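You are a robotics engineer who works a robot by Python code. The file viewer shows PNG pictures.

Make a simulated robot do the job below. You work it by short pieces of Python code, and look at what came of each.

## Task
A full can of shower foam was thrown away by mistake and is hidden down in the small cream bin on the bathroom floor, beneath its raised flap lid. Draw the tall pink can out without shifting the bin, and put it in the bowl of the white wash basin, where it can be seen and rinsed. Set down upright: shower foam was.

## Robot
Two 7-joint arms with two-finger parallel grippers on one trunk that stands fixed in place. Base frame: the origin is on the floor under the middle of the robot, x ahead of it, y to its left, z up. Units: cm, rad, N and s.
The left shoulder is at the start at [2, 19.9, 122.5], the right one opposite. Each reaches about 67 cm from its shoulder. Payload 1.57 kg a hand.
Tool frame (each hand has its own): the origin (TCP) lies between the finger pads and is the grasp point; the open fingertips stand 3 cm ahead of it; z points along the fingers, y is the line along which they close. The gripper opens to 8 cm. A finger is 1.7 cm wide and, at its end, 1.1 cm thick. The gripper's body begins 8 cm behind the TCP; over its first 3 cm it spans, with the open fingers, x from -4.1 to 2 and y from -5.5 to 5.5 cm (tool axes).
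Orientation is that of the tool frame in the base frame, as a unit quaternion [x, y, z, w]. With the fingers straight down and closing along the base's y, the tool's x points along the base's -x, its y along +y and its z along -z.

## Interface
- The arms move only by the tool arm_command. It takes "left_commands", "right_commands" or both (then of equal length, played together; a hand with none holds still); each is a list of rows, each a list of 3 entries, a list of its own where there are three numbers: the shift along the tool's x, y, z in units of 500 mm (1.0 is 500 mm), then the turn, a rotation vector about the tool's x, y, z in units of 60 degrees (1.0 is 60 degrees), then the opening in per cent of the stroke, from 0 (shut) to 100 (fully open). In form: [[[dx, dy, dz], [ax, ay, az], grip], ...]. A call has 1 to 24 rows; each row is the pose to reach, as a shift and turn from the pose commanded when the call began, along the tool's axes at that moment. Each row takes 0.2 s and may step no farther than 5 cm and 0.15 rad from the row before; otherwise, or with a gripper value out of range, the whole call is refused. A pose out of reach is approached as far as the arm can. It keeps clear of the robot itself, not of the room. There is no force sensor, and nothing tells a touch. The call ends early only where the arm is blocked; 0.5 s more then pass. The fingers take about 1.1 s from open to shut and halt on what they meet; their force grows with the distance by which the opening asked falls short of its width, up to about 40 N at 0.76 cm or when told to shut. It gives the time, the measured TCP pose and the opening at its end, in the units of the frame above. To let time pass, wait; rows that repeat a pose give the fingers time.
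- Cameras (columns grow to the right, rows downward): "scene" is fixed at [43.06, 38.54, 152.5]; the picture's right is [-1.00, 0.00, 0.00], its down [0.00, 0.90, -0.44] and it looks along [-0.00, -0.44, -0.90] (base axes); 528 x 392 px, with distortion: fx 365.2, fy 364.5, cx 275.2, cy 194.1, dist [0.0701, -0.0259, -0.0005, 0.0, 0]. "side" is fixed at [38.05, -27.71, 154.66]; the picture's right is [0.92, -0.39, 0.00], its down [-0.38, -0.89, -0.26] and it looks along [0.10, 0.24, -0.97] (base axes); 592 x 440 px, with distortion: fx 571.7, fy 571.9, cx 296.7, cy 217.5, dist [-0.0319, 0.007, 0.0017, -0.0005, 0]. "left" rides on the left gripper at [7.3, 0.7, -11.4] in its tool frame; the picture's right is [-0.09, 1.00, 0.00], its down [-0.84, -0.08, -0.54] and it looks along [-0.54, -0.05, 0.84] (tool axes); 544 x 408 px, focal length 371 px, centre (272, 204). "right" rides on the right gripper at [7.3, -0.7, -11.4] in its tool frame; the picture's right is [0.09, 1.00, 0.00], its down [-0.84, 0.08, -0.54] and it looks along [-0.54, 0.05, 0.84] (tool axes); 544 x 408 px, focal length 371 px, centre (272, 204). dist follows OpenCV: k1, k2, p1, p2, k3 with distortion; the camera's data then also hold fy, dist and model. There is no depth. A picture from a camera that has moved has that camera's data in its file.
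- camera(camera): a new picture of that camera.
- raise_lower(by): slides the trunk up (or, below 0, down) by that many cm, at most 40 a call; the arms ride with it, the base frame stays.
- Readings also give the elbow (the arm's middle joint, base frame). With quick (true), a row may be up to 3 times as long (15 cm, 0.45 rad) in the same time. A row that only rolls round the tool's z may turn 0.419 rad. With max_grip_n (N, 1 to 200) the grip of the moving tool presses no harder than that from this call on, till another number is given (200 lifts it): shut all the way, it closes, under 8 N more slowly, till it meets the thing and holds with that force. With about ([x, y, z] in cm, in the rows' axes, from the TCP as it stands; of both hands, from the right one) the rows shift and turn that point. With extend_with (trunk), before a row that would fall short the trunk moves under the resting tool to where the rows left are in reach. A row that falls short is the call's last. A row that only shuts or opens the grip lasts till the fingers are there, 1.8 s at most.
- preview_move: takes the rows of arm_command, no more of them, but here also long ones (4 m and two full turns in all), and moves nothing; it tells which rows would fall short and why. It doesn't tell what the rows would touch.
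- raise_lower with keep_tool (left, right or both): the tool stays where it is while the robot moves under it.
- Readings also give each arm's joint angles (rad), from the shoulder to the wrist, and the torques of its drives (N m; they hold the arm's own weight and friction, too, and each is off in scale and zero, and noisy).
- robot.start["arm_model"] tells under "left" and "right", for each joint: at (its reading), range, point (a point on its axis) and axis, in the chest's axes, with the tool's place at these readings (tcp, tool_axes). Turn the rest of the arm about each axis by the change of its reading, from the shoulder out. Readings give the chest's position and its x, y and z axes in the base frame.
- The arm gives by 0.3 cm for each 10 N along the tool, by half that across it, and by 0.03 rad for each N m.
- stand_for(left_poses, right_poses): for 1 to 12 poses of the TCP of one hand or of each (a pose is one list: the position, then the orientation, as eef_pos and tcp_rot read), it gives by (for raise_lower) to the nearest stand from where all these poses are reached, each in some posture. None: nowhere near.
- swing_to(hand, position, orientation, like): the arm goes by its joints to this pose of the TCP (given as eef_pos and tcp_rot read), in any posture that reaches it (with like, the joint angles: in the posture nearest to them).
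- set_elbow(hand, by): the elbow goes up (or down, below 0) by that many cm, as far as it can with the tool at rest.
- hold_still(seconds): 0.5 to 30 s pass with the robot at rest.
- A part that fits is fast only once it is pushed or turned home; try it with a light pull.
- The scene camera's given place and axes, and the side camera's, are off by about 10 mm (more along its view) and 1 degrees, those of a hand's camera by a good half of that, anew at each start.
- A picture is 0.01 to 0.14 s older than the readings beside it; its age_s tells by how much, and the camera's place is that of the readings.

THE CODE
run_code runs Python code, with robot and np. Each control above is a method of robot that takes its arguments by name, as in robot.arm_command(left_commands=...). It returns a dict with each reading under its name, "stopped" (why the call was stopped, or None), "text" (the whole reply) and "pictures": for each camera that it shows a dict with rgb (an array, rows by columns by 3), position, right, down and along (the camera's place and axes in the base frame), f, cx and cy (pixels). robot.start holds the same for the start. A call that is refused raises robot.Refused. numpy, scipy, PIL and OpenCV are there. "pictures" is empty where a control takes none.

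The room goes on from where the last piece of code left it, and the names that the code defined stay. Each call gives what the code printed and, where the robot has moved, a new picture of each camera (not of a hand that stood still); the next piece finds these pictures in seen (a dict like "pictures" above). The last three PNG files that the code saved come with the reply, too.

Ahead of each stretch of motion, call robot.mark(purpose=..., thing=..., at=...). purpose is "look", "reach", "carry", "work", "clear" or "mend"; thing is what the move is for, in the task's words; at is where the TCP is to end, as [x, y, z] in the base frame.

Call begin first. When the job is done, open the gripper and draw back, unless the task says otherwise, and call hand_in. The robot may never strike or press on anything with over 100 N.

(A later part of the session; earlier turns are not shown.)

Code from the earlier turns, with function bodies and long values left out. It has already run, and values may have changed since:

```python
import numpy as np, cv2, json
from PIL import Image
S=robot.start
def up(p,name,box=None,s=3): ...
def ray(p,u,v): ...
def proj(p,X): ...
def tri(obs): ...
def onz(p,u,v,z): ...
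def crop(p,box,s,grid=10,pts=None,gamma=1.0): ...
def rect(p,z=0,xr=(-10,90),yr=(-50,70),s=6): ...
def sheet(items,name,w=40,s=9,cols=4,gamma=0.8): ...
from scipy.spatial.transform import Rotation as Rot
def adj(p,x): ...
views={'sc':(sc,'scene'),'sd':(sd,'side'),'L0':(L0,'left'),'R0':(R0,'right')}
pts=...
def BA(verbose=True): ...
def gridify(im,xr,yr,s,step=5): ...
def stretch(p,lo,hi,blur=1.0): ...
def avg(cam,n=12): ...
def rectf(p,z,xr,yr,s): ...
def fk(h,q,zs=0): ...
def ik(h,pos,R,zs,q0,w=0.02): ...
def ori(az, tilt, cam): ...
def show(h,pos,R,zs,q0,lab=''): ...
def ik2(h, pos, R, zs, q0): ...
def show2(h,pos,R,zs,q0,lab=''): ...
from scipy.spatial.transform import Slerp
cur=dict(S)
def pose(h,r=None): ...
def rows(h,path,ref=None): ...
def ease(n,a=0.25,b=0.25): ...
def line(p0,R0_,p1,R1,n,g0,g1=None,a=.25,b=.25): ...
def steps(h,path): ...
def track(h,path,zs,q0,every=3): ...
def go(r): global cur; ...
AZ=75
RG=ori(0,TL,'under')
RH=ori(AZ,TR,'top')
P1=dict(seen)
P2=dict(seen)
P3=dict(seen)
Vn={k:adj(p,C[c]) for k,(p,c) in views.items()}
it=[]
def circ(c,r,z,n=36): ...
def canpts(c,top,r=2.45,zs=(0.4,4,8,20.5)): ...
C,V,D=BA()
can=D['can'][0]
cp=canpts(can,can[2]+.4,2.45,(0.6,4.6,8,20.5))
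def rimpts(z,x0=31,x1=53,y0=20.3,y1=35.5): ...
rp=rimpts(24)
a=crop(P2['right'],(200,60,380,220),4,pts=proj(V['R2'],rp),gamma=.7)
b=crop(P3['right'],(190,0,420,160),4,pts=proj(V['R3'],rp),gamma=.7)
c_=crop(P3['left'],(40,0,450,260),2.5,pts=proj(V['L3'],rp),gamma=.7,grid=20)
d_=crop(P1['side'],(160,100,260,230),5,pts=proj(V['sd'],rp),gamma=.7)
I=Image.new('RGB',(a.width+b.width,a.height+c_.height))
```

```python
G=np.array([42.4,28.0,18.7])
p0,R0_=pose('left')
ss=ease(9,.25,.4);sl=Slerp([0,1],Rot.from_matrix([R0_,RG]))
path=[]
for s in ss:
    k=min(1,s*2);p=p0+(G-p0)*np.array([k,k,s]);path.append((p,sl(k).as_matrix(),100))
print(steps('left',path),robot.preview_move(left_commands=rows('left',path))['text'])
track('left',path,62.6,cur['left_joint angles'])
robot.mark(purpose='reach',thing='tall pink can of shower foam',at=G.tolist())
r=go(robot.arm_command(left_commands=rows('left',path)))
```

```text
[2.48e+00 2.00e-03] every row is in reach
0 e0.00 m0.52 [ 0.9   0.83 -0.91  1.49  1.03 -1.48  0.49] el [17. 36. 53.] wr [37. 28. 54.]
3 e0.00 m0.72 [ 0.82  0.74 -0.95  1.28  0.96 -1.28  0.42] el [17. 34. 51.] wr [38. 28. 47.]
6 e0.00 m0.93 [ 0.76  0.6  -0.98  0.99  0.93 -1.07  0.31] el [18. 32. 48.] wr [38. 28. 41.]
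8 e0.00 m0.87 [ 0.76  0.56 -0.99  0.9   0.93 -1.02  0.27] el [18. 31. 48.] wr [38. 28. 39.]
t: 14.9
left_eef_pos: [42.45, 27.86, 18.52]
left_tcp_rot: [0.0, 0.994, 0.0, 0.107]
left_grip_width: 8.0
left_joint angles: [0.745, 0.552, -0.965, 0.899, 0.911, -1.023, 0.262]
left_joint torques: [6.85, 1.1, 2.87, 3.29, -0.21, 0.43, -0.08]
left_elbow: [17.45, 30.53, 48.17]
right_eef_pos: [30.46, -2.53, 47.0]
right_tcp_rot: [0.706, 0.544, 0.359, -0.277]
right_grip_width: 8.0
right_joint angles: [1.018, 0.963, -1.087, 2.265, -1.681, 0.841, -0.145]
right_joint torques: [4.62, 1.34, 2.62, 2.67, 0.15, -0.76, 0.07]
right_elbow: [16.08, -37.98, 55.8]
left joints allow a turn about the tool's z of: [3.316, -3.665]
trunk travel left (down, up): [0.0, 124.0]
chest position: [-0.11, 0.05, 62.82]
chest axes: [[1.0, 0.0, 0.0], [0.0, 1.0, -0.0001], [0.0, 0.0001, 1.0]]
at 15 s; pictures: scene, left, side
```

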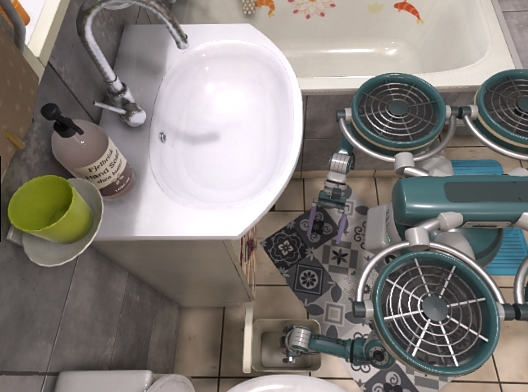

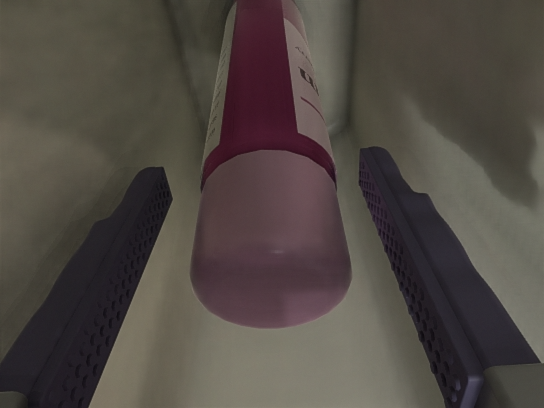

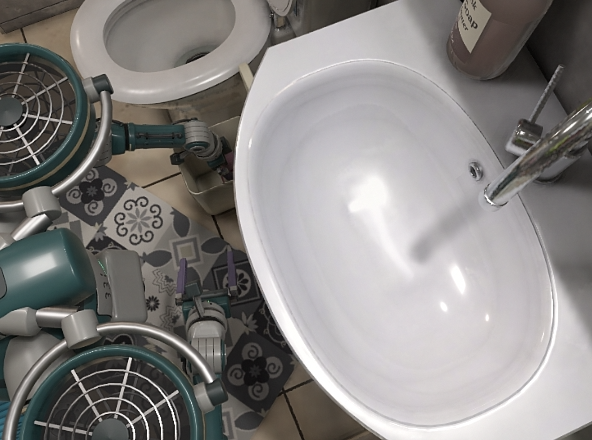

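```python
P4=dict(seen);P4['right']=robot.camera(camera='right')['pictures']['right']
L4=adj(P4['left'],C['left']);R4=adj(P4['right'],C['right'])
cp=canpts(can,21.7,2.45,(0.7,4.6,10,21))
a=crop(P4['left'],(150,0,400,340),3,pts=proj(L4,cp),gamma=.6,grid=20);b=crop(P4['right'],(190,0,420,160),4,pts=proj(R4,np.vstack([cp,rp])),gamma=.6)
I=Image.new('RGB',(a.width+b.width,a.height));I.paste(a,(0,0));I.paste(b,(a.width,0));I.save('a.png')
```

```text
at 15 s; pictures: a.png
```

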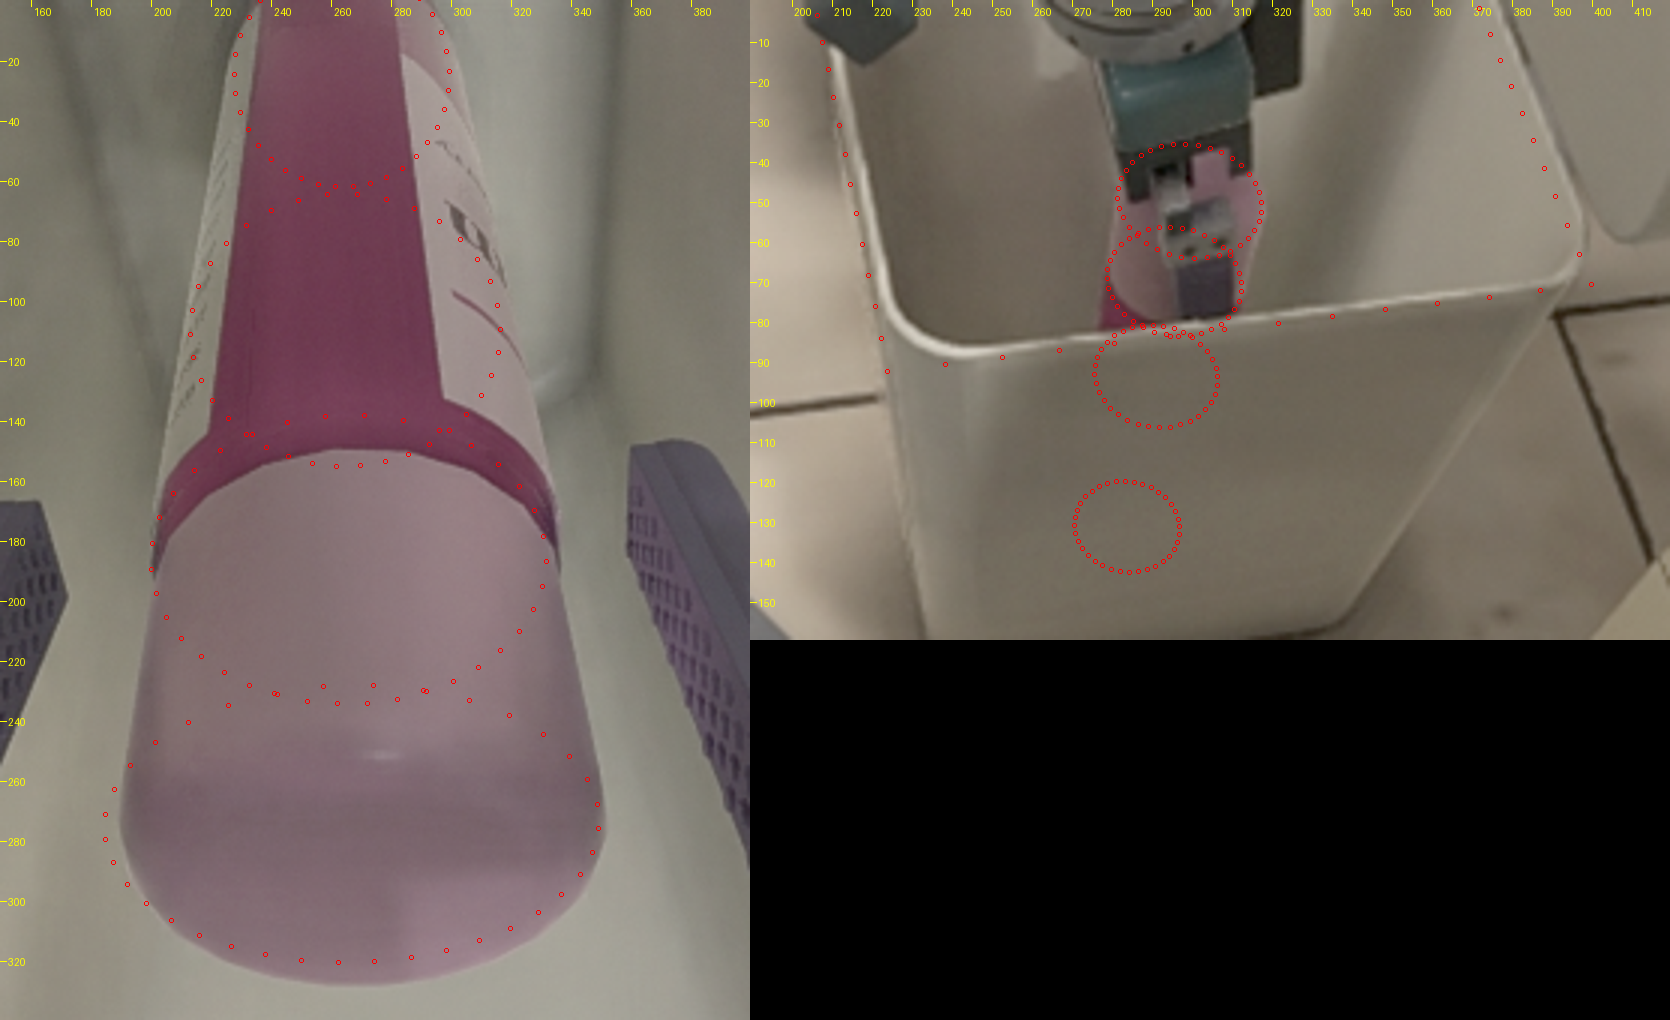

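```python
r=go(robot.arm_command(left_commands=[[[0,0,0],[0,0,0],0]],max_grip_n=35))
```

```text
t: 16.8
left_eef_pos: [42.46, 27.88, 18.52]
left_tcp_rot: [0.0, 0.994, 0.001, 0.107]
left_grip_width: 4.99
left_joint angles: [0.747, 0.55, -0.965, 0.895, 0.911, -1.023, 0.26]
left_joint torques: [6.61, 1.53, 2.74, 3.08, -0.24, 0.74, -0.09]
left_elbow: [17.45, 30.53, 48.17]
right_eef_pos: [30.44, -2.53, 46.98]
right_tcp_rot: [0.706, 0.543, 0.359, -0.276]
right_grip_width: 8.0
right_joint angles: [1.016, 0.963, -1.087, 2.265, -1.681, 0.84, -0.145]
right_joint torques: [4.95, 1.02, 2.72, 2.82, 0.17, -0.71, 0.07]
right_elbow: [16.08, -37.98, 55.8]
left joints allow a turn about the tool's z of: [3.316, -3.665]
trunk travel left (down, up): [0.0, 124.0]
chest position: [-0.13, 0.06, 62.82]
chest axes: [[1.0, 0.0, -0.0001], [0.0, 1.0, 0.0], [0.0001, 0.0, 1.0]]
at 17 s; pictures: scene, left, side
```

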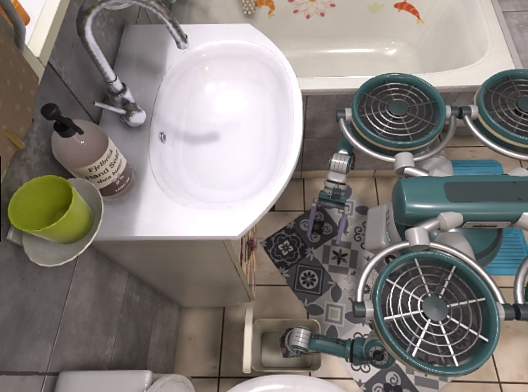

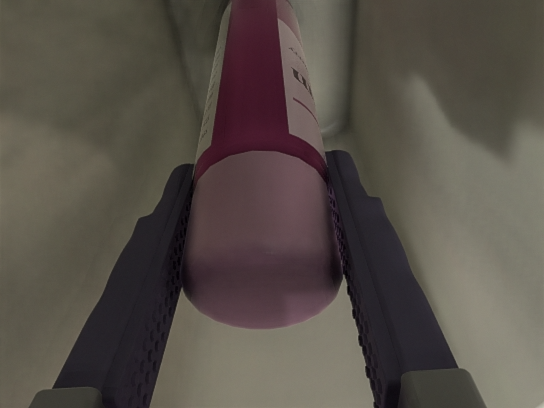

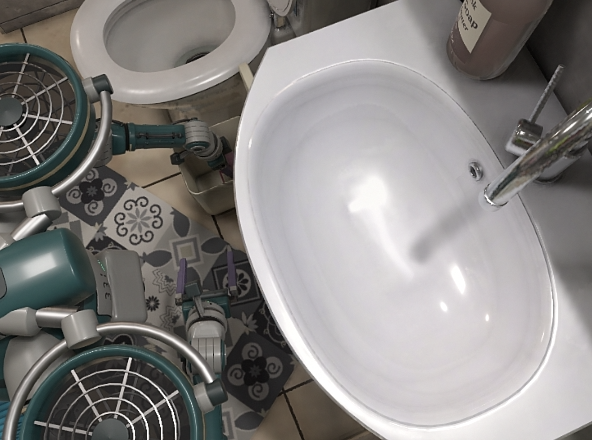

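```python
P5=dict(seen)
pG,RGm=pose('left');graspz=pG[2]
HO=np.array([33.0,7.0,46.6])
def prof(n0,n1,N,a=.3,b=.3):
    s=np.zeros(N);s[n0:n1]=ease(n1-n0,a,b);s[n1:]=1;return s
N=23
sz=prof(0,12,N,.35,.4);sy=prof(6,N,N,.2,.2);sx=prof(9,N,N,.4,.4)
path=[]
for i in range(N):
    p=pG+(HO-pG)*np.array([sx[i],sx[i],sz[i]])
    R=Rot.from_euler('z',np.radians(AZ+180-360)*sy[i]).as_matrix()@RGm
    path.append((p,R,0))
for i in (6,8,9,10,11,12): print(i,path[i][0].round(1),round(sy[i]*105))
print(steps('left',path),robot.preview_move(left_commands=rows('left',path))['text'])
track('left',path,62.7,cur['left_joint angles'],2)
```

```text
6 [42.5 27.9 36.9] 1
8 [42.5 27.9 43.1] 10
9 [42.4 27.7 45. ] 18
10 [42.1 27.  46.2] 26
11 [41.6 25.9 46.6] 33
12 [40.9 24.3 46.6] 41
[3.74  0.134] every row is in reach
0 e0.00 m0.88 [ 0.75  0.56 -0.97  0.92  0.91 -1.04  0.27] el [18. 31. 48.] wr [38. 28. 39.]
2 e0.00 m0.85 [ 0.76  0.65 -0.95  1.12  0.91 -1.16  0.36] el [17. 33. 49.] wr [38. 28. 43.]
4 e0.00 m0.64 [ 0.84  0.76 -0.91  1.37  0.97 -1.37  0.44] el [17. 35. 51.] wr [38. 28. 50.]
6 e0.00 m0.43 [ 0.97  0.82 -0.86  1.5   1.05 -1.58  0.46] el [18. 36. 54.] wr [38. 28. 57.]
8 e0.00 m0.28 [ 1.12  0.84 -0.83  1.51  1.16 -1.73  0.3 ] el [18. 36. 57.] wr [38. 29. 64.]
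10 e0.00 m0.21 [ 1.2   0.83 -0.81  1.49  1.25 -1.8   0.04] el [19. 36. 58.] wr [38. 29. 67.]
12 e0.00 m0.19 [ 1.2   0.82 -0.82  1.56  1.31 -1.82 -0.13] el [19. 36. 58.] wr [37. 27. 67.]
14 e0.00 m0.17 [ 1.2   0.77 -0.83  1.67  1.37 -1.84 -0.23] el [20. 35. 58.] wr [36. 24. 67.]
16 e0.00 m0.14 [ 1.2   0.68 -0.87  1.75  1.42 -1.86 -0.31] el [21. 33. 57.] wr [35. 19. 67.]
18 e0.00 m0.13 [ 1.22  0.56 -0.91  1.78  1.45 -1.88 -0.42] el [23. 31. 57.] wr [34. 15. 67.]
20 e0.00 m0.11 [ 1.24  0.48 -0.94  1.76  1.47 -1.89 -0.57] el [24. 29. 57.] wr [34. 12. 67.]
22 e0.00 m0.11 [ 1.25  0.45 -0.96  1.75  1.48 -1.9  -0.62] el [24. 28. 57.] wr [34. 11. 67.]
at 17 s; pictures: scene, side
```

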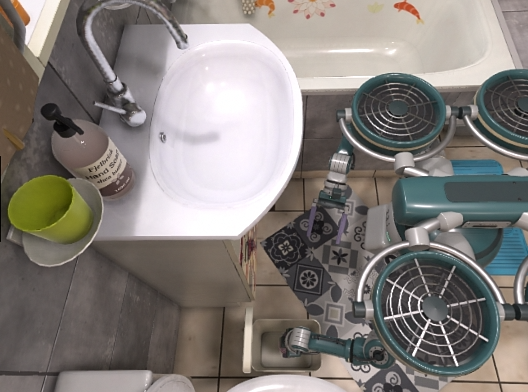

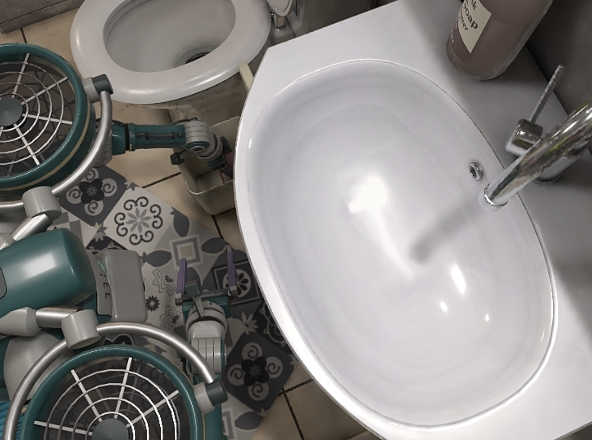

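```python
robot.mark(purpose='carry',thing='tall pink can of shower foam',at=HO.tolist())
r=go(robot.arm_command(left_commands=rows('left',path)))
P6=dict(seen);P6['right']=robot.camera(camera='right')['pictures']['right']
up(P6['right'],'a.png',s=2)
```

```text
t: 21.8
left_eef_pos: [32.85, 7.16, 46.54]
left_tcp_rot: [0.79, 0.604, -0.085, 0.066]
left_grip_width: 4.99
left_joint angles: [1.374, 0.515, -1.121, 1.756, 1.588, -1.772, -0.62]
left_joint torques: [7.12, -1.07, 5.51, 0.84, 0.15, 0.4, -0.17]
left_elbow: [23.74, 29.55, 59.4]
right_eef_pos: [30.45, -2.53, 46.98]
right_tcp_rot: [0.706, 0.544, 0.359, -0.277]
right_grip_width: 8.0
right_joint angles: [1.019, 0.963, -1.086, 2.265, -1.679, 0.843, -0.143]
right_joint torques: [4.86, 1.08, 2.42, 2.54, 0.1, -0.76, 0.1]
right_elbow: [16.02, -38.16, 55.24]
left joints allow a turn about the tool's z of: [2.269, -3.491]
trunk travel left (down, up): [0.0, 124.0]
chest position: [-0.05, -0.09, 62.56]
chest axes: [[1.0, 0.0, -0.0001], [0.0, 1.0, 0.0], [0.0001, 0.0, 1.0]]
at 22 s; pictures: scene, left, side, a.png
```

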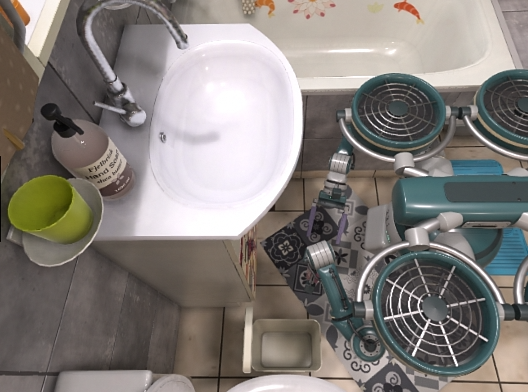

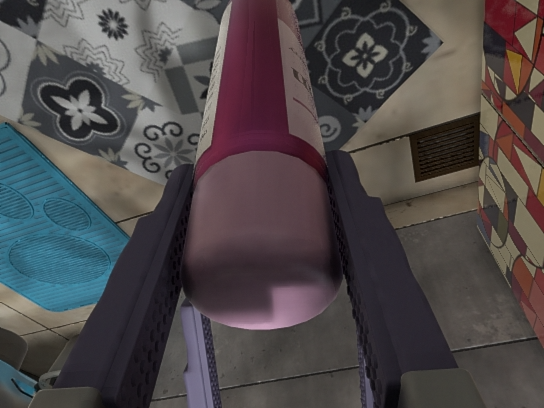

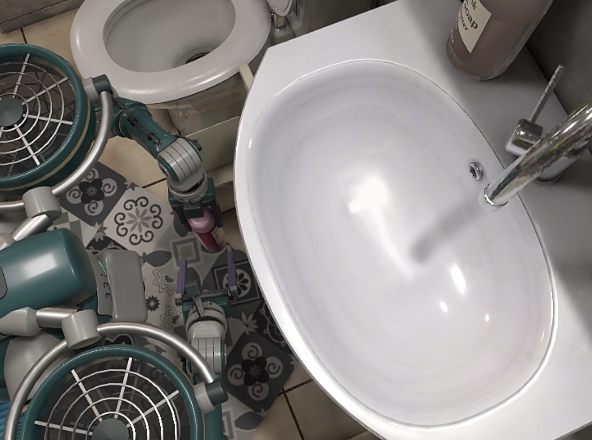

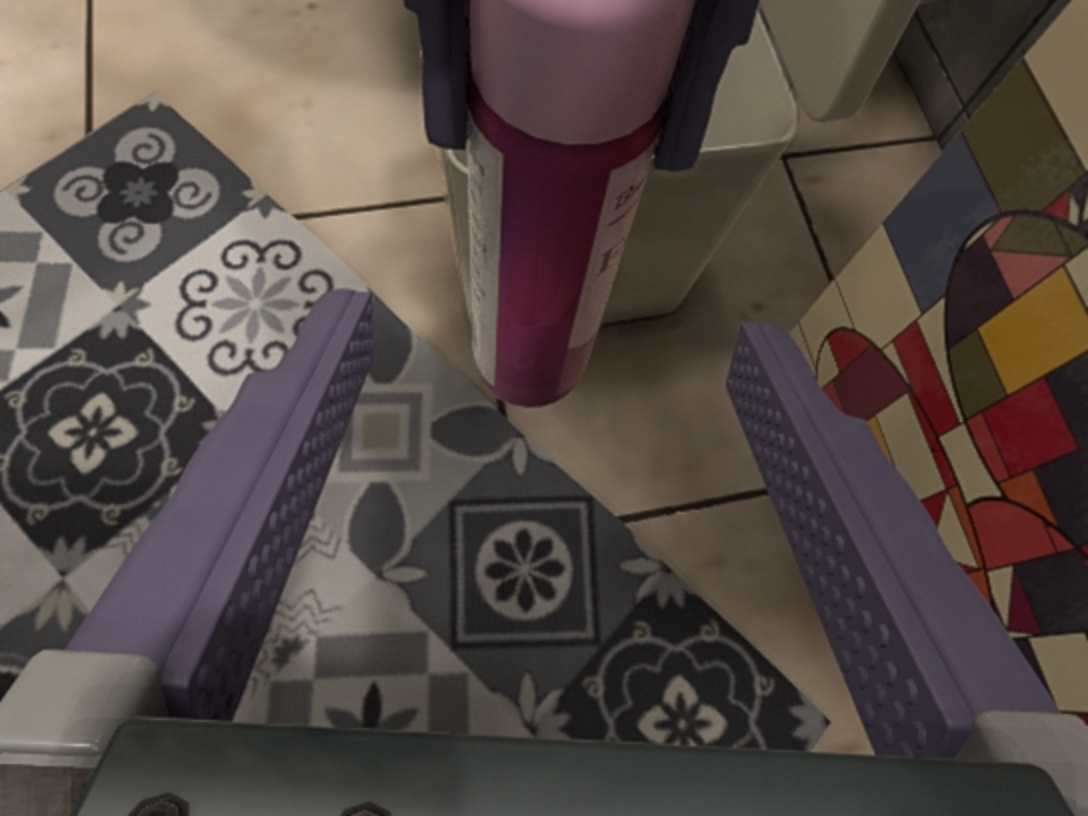

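```python
robot.mark(purpose='carry',thing='tall pink can of shower foam',at=[33,7,100.5])
r=robot.raise_lower(by=40);print(r['stopped'],r['left_eef_pos'],r['left_grip_width'])
if r['stopped'] is None and r['left_grip_width']>4.5: r=go(robot.raise_lower(by=14))
```

```text
None [32.77, 7.14, 86.47] 4.99
t: 29.3
left_eef_pos: [32.88, 7.18, 100.39]
left_tcp_rot: [0.79, 0.604, -0.084, 0.065]
left_grip_width: 4.99
left_joint angles: [1.374, 0.517, -1.129, 1.758, 1.588, -1.763, -0.618]
left_joint torques: [7.99, -1.32, 5.68, 1.03, 0.13, 0.3, -0.12]
left_elbow: [24.31, 29.66, 113.34]
right_eef_pos: [30.4, -2.37, 100.94]
right_tcp_rot: [0.706, 0.543, 0.359, -0.276]
right_grip_width: 8.0
right_joint angles: [1.012, 0.962, -1.086, 2.264, -1.682, 0.84, -0.147]
right_joint torques: [5.37, 1.36, 2.62, 2.8, 0.17, -0.68, 0.15]
right_elbow: [15.95, -38.14, 109.48]
trunk travel left (down, up): [-54.0, 70.0]
chest position: [-0.01, -0.0, 116.65]
chest axes: [[1.0, 0.0, -0.0001], [0.0, 1.0, 0.0], [0.0001, 0.0, 1.0]]
at 29 s; pictures: scene, right, left, side
```

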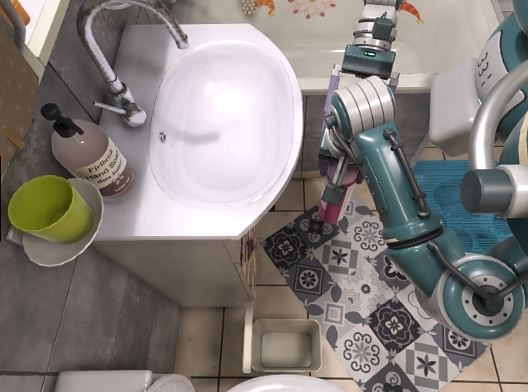

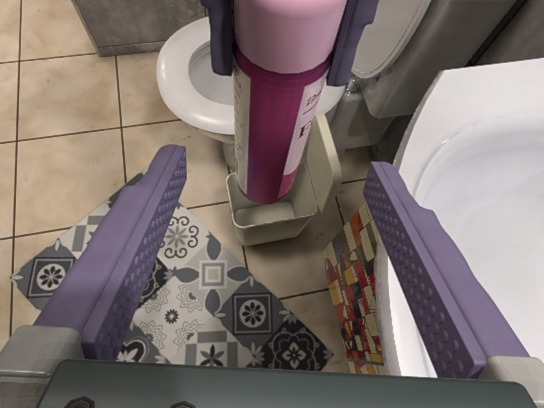

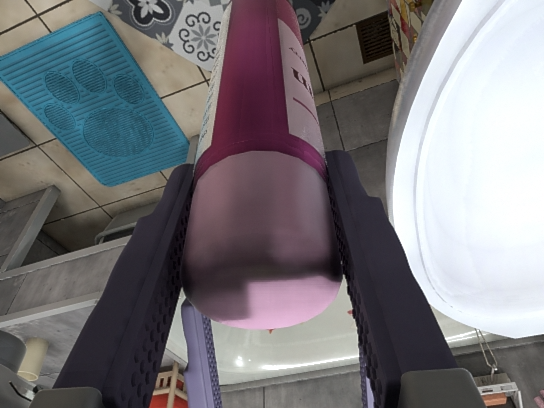

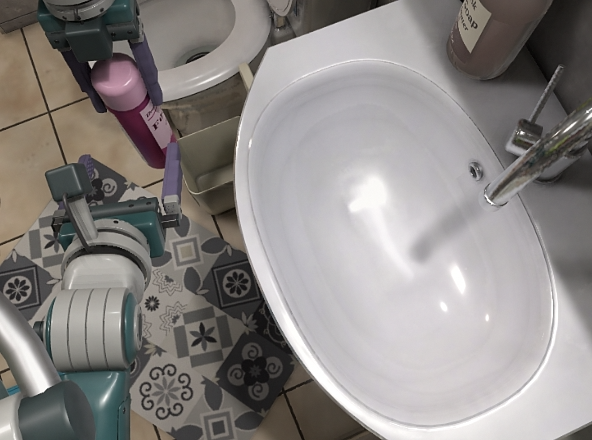

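```python
P7=dict(seen)
V7={k:adj(P7[k],C[k]) for k in P7}
pL,RL=pose('left')
def carry(X,pa,Ra,pb,Rb): return (np.atleast_2d(X)-pa)@Ra@Rb.T+pb
cpg=canpts((42.45,27.88),21.7,2.52,(0.7,4.5,21.2))
cp=carry(cpg,pG,RGm,pL,RL)
def overlay(Pk,Vk,cp,boxes,name):
    ims=[crop(Pk[k],b,s,pts=proj(Vk[k],cp),gamma=.75,grid=20) for k,b,s in boxes]
    I=Image.new('RGB',(sum(i.width for i in ims),max(i.height for i in ims)));x=0
    for i in ims: I.paste(i,(x,0));x+=i.width
    I.save(name)
overlay(P7,V7,cp,[('right',(200,0,370,220),4),('side',(70,30,200,190),5.5),('scene',(305,150,375,240),7)],'a.png')
```

```text
at 29 s; pictures: a.png
```

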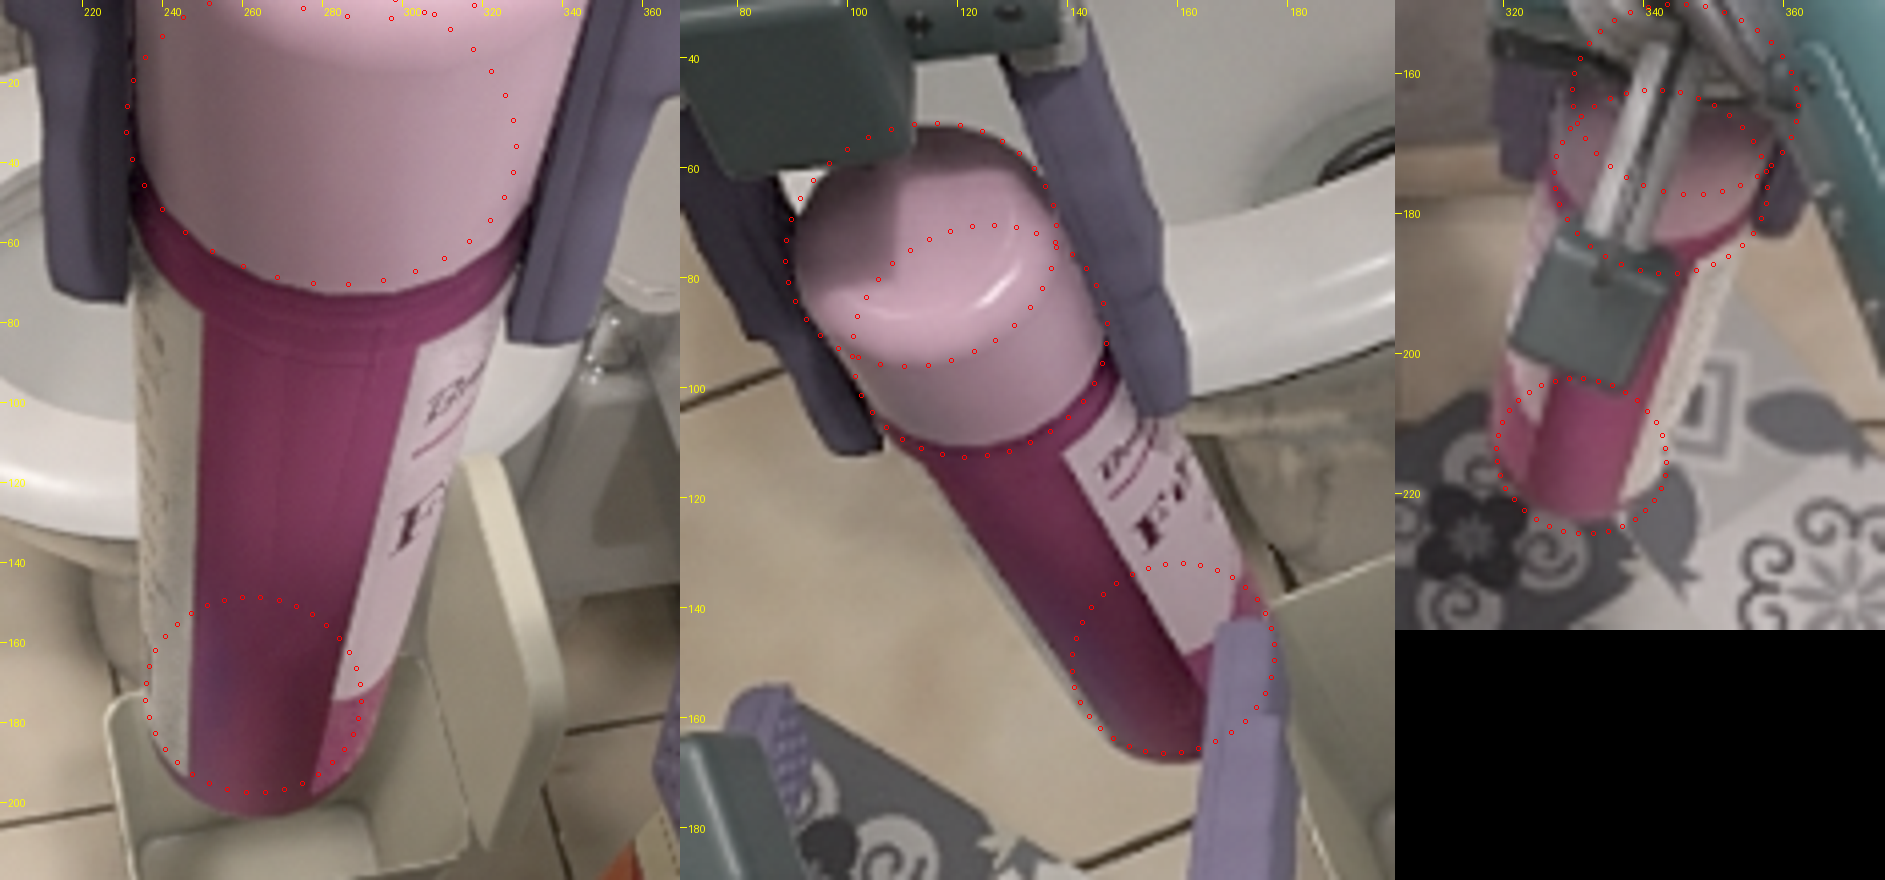

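```python
from scipy.spatial import cKDTree
def box(x,y,z,d=.4):
    g=np.meshgrid(*[np.linspace(a,b,max(2,int((b-a)/d)+1)) for a,b in (x,y,z)],indexing='ij');return np.stack([a.ravel() for a in g],1)
def gmodel(h,w):
    M={}
    M['fing']=np.vstack([box((-.9,.9),(w/2,w/2+1.4),(-6.5,3)),box((-.9,.9),(-w/2-1.4,-w/2),(-6.5,3))])
    M['body']=np.vstack([box((-4.1,2),(-5.5,5.5),(-11,-8)),box((-1.3,1.3),(w/2,w/2+1.5),(-8,-6)),box((-1.3,1.3),(-w/2-1.5,-w/2),(-8,-6)),box((-4.1,3.5),(-3.5,3.5),(-25,-11),.6)])
    s=1 if h=='left' else -1
    B=np.array([[-.09*s,1,0],[-.84,-.08*s,-.54],[-.54,-.05*s,.84]])
    M['cam']=box((-1.4,1.4),(-1.4,1.4),(-2.8,.4))@B+[7.3,.7*s,-11.4]
    return M
def world(M,p,R): return {k:v@R.T+p for k,v in M.items()}
def gaps(A,B): return {(a,b):round(float(cKDTree(A[a]).query(B[b])[0].min()),1) for a in A for b in B}
GR=np.array([32.88,6.95,94.0])
print(gaps(world(gmodel('left',5),pL,RL),world(gmodel('right',8),GR,RH)))
pathR=line(*pose('right'),GR,RH,8,100,a=.25,b=.45)
print(steps('right',pathR),robot.preview_move(right_commands=rows('right',pathR))['text'])
```

```text
{('fing', 'fing'): 1.3, ('fing', 'body'): 2.9, ('fing', 'cam'): 4.1, ('body', 'fing'): 9.4, ('body', 'body'): 7.5, ('body', 'cam'): 2.0, ('cam', 'fing'): 17.2, ('cam', 'body'): 16.9, ('cam', 'cam'): 12.5}
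[2.275e+00 1.000e-03] every row is in reach
at 29 s; pictures: scene, side
```

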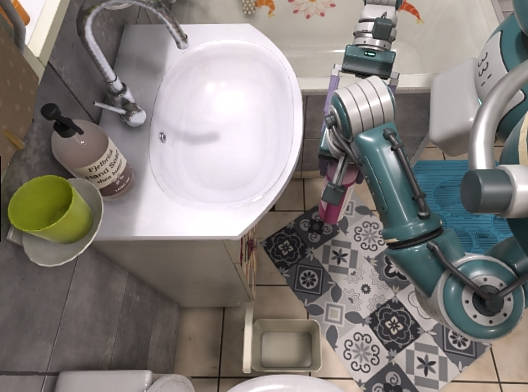

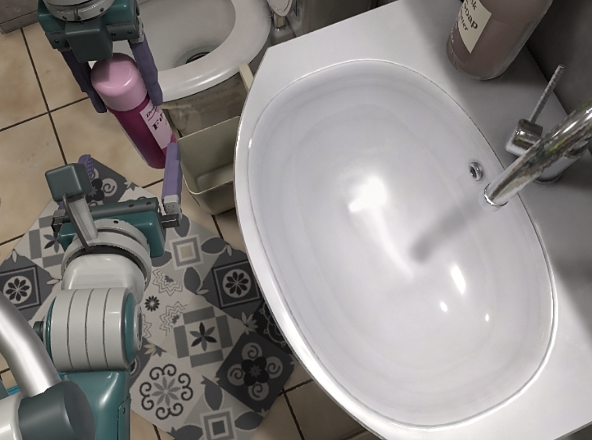

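```python
robot.mark(purpose='reach',thing='tall pink can of shower foam (hand-over to the right hand)',at=GR.tolist())
r=go(robot.arm_command(right_commands=rows('right',pathR)))
P8={k:robot.camera(camera=k)['pictures'][k] for k in ('left','right','side','scene')}
V8={k:adj(P8[k],C[k]) for k in P8}
pL,RL=pose('left');cp=carry(cpg,pG,RGm,pL,RL)
overlay(P8,V8,cp,[('right',(120,0,430,400),2.2),('side',(40,20,220,220),4.4),('left',(140,0,400,340),2.2)],'a.png')
```

```text
t: 31.3
left_eef_pos: [32.95, 7.22, 100.58]
left_tcp_rot: [0.79, 0.604, -0.084, 0.065]
left_grip_width: 4.99
left_joint angles: [1.377, 0.517, -1.129, 1.756, 1.59, -1.765, -0.618]
left_joint torques: [7.33, -0.64, 5.16, 1.37, 0.06, 0.43, -0.16]
left_elbow: [23.87, 29.62, 113.2]
right_eef_pos: [32.87, 6.92, 94.04]
right_tcp_rot: [0.707, 0.54, 0.362, -0.277]
right_grip_width: 8.0
right_joint angles: [0.918, 0.532, -1.239, 1.95, -2.068, 0.787, -0.037]
right_joint torques: [5.87, -0.58, 2.3, 4.46, -0.12, -0.7, 0.17]
right_elbow: [19.89, -30.21, 103.64]
right joints allow a turn about the tool's z of: [3.665, -3.84]
trunk travel left (down, up): [-54.0, 70.0]
chest position: [0.0, -0.0, 116.66]
chest axes: [[1.0, 0.0, -0.0001], [0.0, 1.0, 0.0], [0.0001, 0.0, 1.0]]
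at 31 s; pictures: scene, right, side
```

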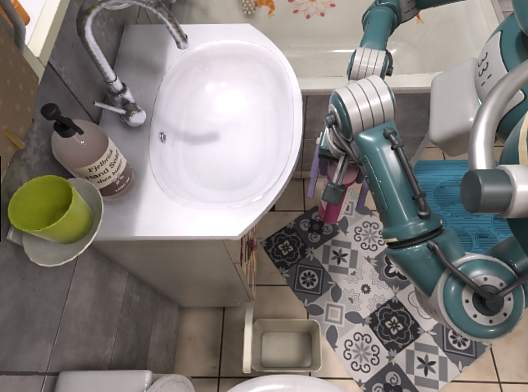

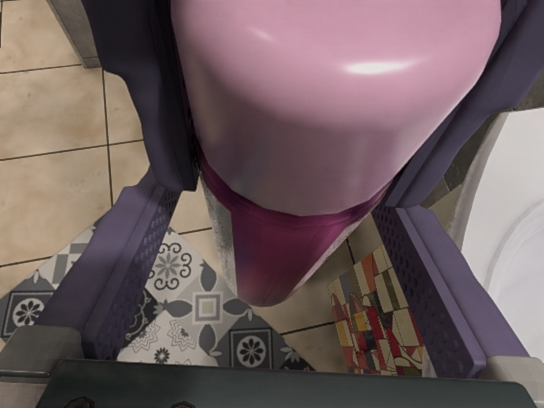

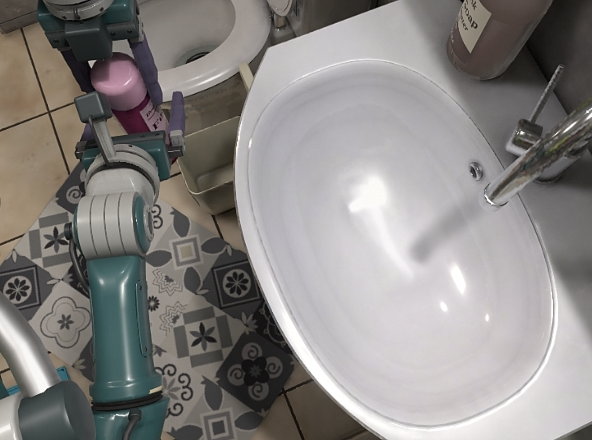

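View /workdir/runs/start0/a.png

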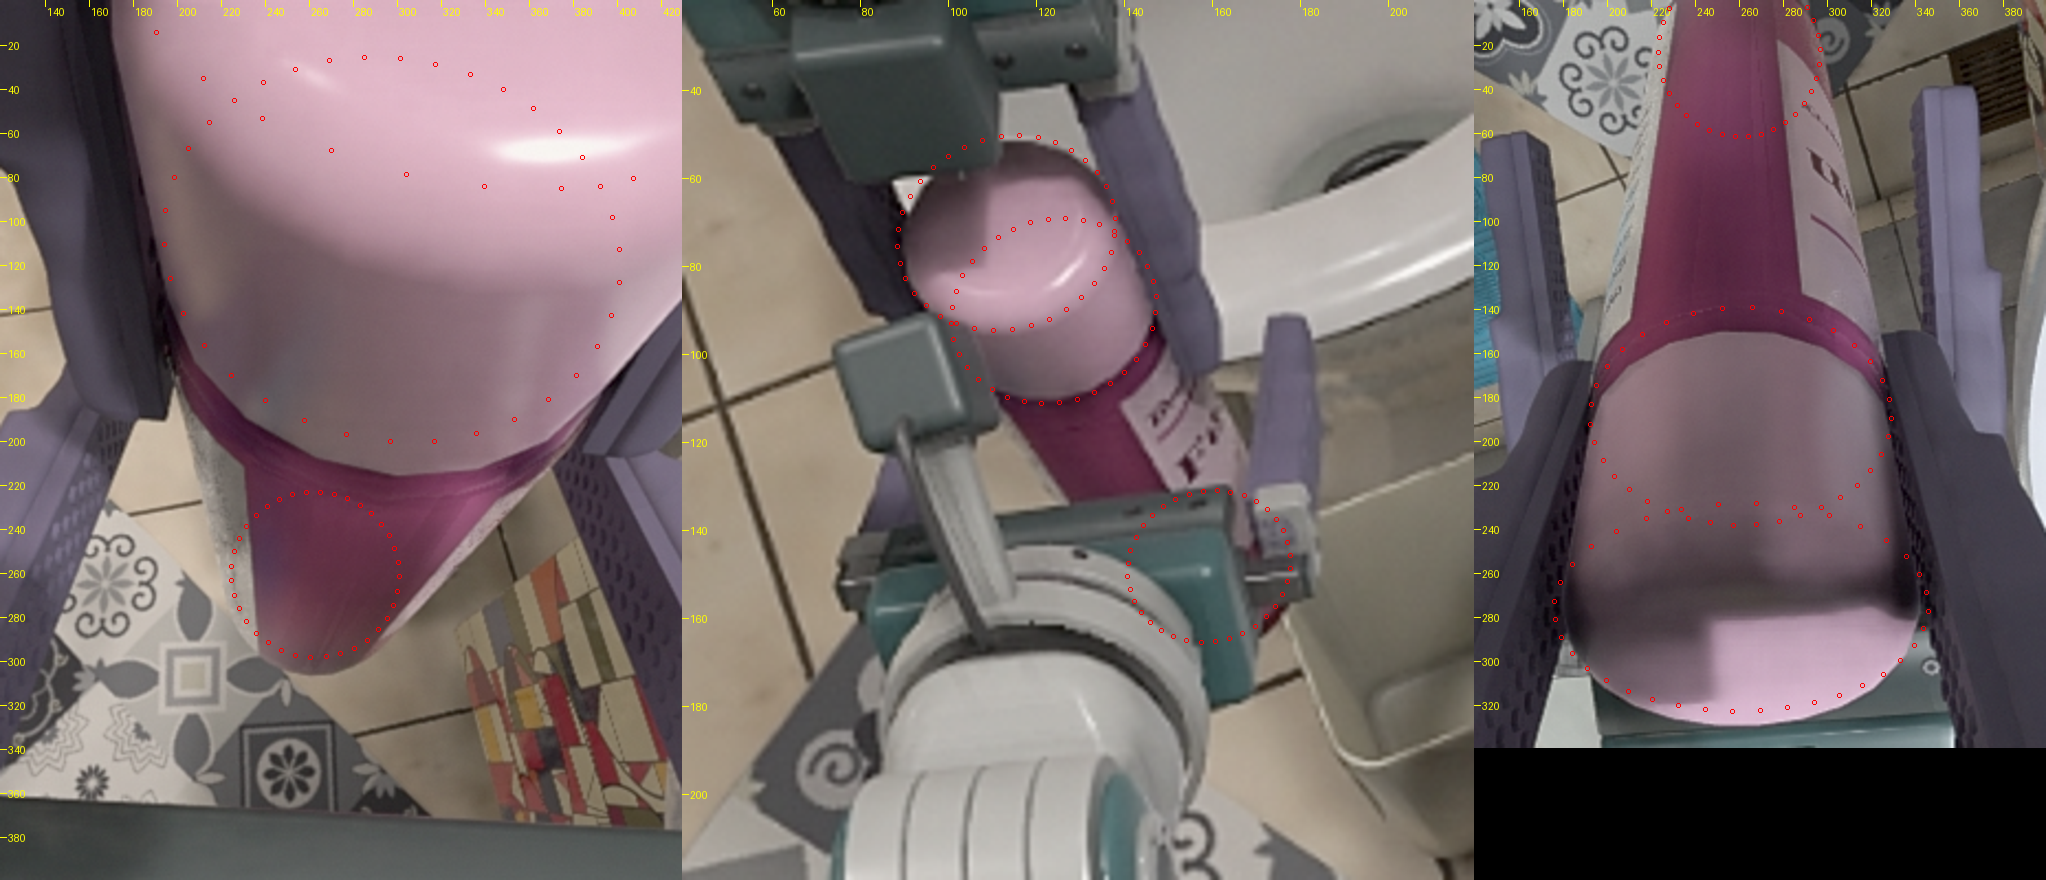

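```python
r=go(robot.arm_command(right_commands=[[[0,0,0],[0,0,0],0]],max_grip_n=35))
```

```text
t: 32.9
left_eef_pos: [32.94, 7.22, 100.58]
left_tcp_rot: [0.79, 0.604, -0.084, 0.064]
left_grip_width: 4.99
left_joint angles: [1.377, 0.515, -1.129, 1.756, 1.592, -1.766, -0.618]
left_joint torques: [7.67, -0.73, 5.6, 1.21, -0.01, 0.57, -0.17]
left_elbow: [23.87, 29.62, 113.2]
right_eef_pos: [32.86, 6.91, 94.0]
right_tcp_rot: [0.707, 0.54, 0.362, -0.277]
right_grip_width: 5.05
right_joint angles: [0.916, 0.532, -1.239, 1.95, -2.07, 0.787, -0.037]
right_joint torques: [5.45, -0.14, 2.04, 4.51, 0.07, -0.73, 0.11]
right_elbow: [19.89, -30.21, 103.64]
right joints allow a turn about the tool's z of: [3.665, -3.84]
trunk travel left (down, up): [-54.0, 70.0]
chest position: [-0.01, -0.0, 116.65]
chest axes: [[1.0, 0.0, -0.0001], [0.0, 1.0, 0.0], [0.0001, 0.0, 1.0]]
at 33 s; pictures: scene, right, side
```

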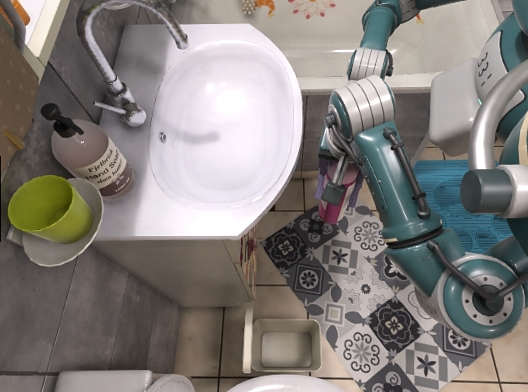

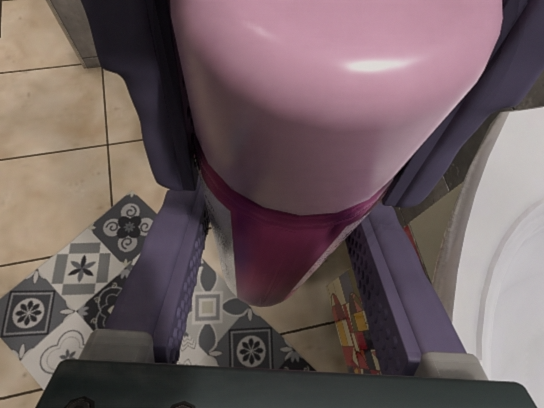

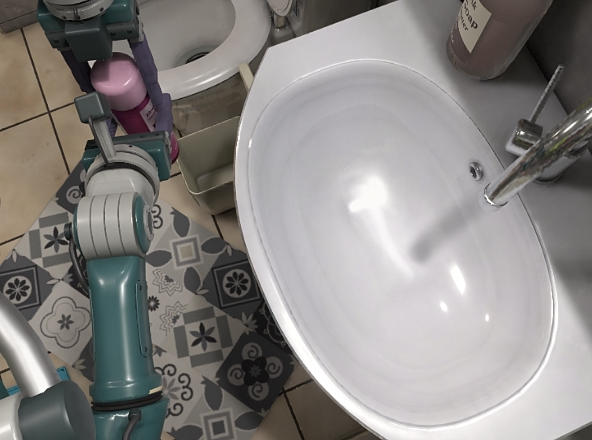

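```python
P9=dict(seen)
pL,RL=pose('left');pRh,RRh=pose('right')
cp_h=carry(cpg,pG,RGm,pL,RL)
awayL=pL+np.array([1.5,15,0])
pathL=[(pL,RL,100)]+line(pL,RL,awayL,RL,7,100,a=.4,b=.4)
print(steps('left',pathL),robot.preview_move(left_commands=rows('left',pathL))['text'])
robot.mark(purpose='clear',thing='tall pink can of shower foam (left hand lets go)',at=awayL.tolist())
r=go(robot.arm_command(left_commands=rows('left',pathL)))
```

```text
[3.577 0.   ] every row is in reach
t: 35.5
left_eef_pos: [34.47, 22.26, 100.48]
left_tcp_rot: [0.79, 0.604, -0.084, 0.066]
left_grip_width: 8.01
left_joint angles: [1.306, 0.929, -1.016, 1.682, 1.646, -1.829, -1.089]
left_joint torques: [6.56, 0.1, 4.6, 1.61, -0.06, 0.3, -0.1]
left_elbow: [17.8, 37.76, 113.93]
right_eef_pos: [32.89, 7.04, 93.96]
right_tcp_rot: [0.707, 0.54, 0.362, -0.277]
right_grip_width: 5.05
right_joint angles: [0.916, 0.532, -1.239, 1.95, -2.072, 0.787, -0.037]
right_joint torques: [5.99, -0.46, 2.61, 4.55, 0.08, -1.03, 0.1]
right_elbow: [19.89, -30.21, 103.64]
left joints allow a turn about the tool's z of: [1.92, -4.014]
trunk travel left (down, up): [-54.0, 70.0]
chest position: [-0.01, -0.0, 116.65]
chest axes: [[1.0, 0.0, -0.0001], [0.0, 1.0, 0.0], [0.0001, 0.0, 1.0]]
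at 36 s; pictures: scene, left, side
```

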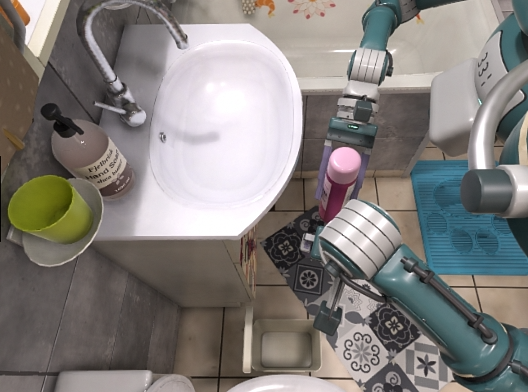

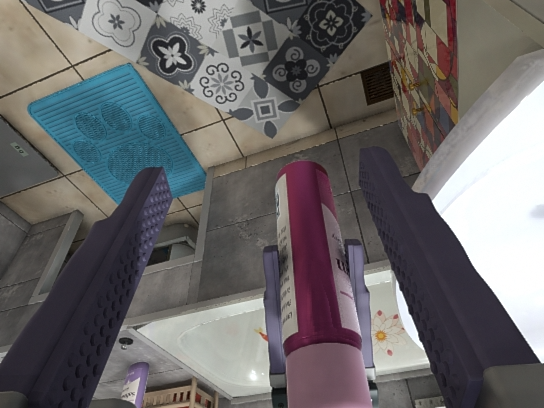

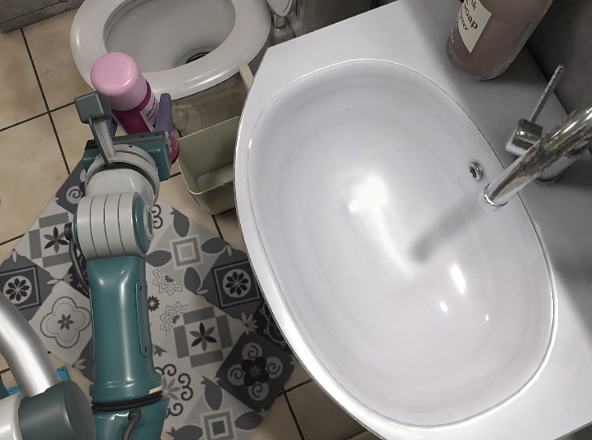

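```python
P10={k:robot.camera(camera=k)['pictures'][k] for k in ('left','right','side','scene')}
V10={k:adj(P10[k],C[k]) for k in P10}
pR,RR=pose('right');cp=carry(cp_h,pRh,RRh,pR,RR)
overlay(P10,V10,cp,[('left',(250,140,390,408),3.6),('side',(70,30,200,190),4.5),('scene',(305,135,375,240),7)],'a.png')
print(cp[:36].mean(0),cp[72:].mean(0))
```

```text
[ 32.97635845   7.35125131 103.02001169] [32.94549169  7.42067151 82.52015247]
at 36 s; pictures: a.png
```

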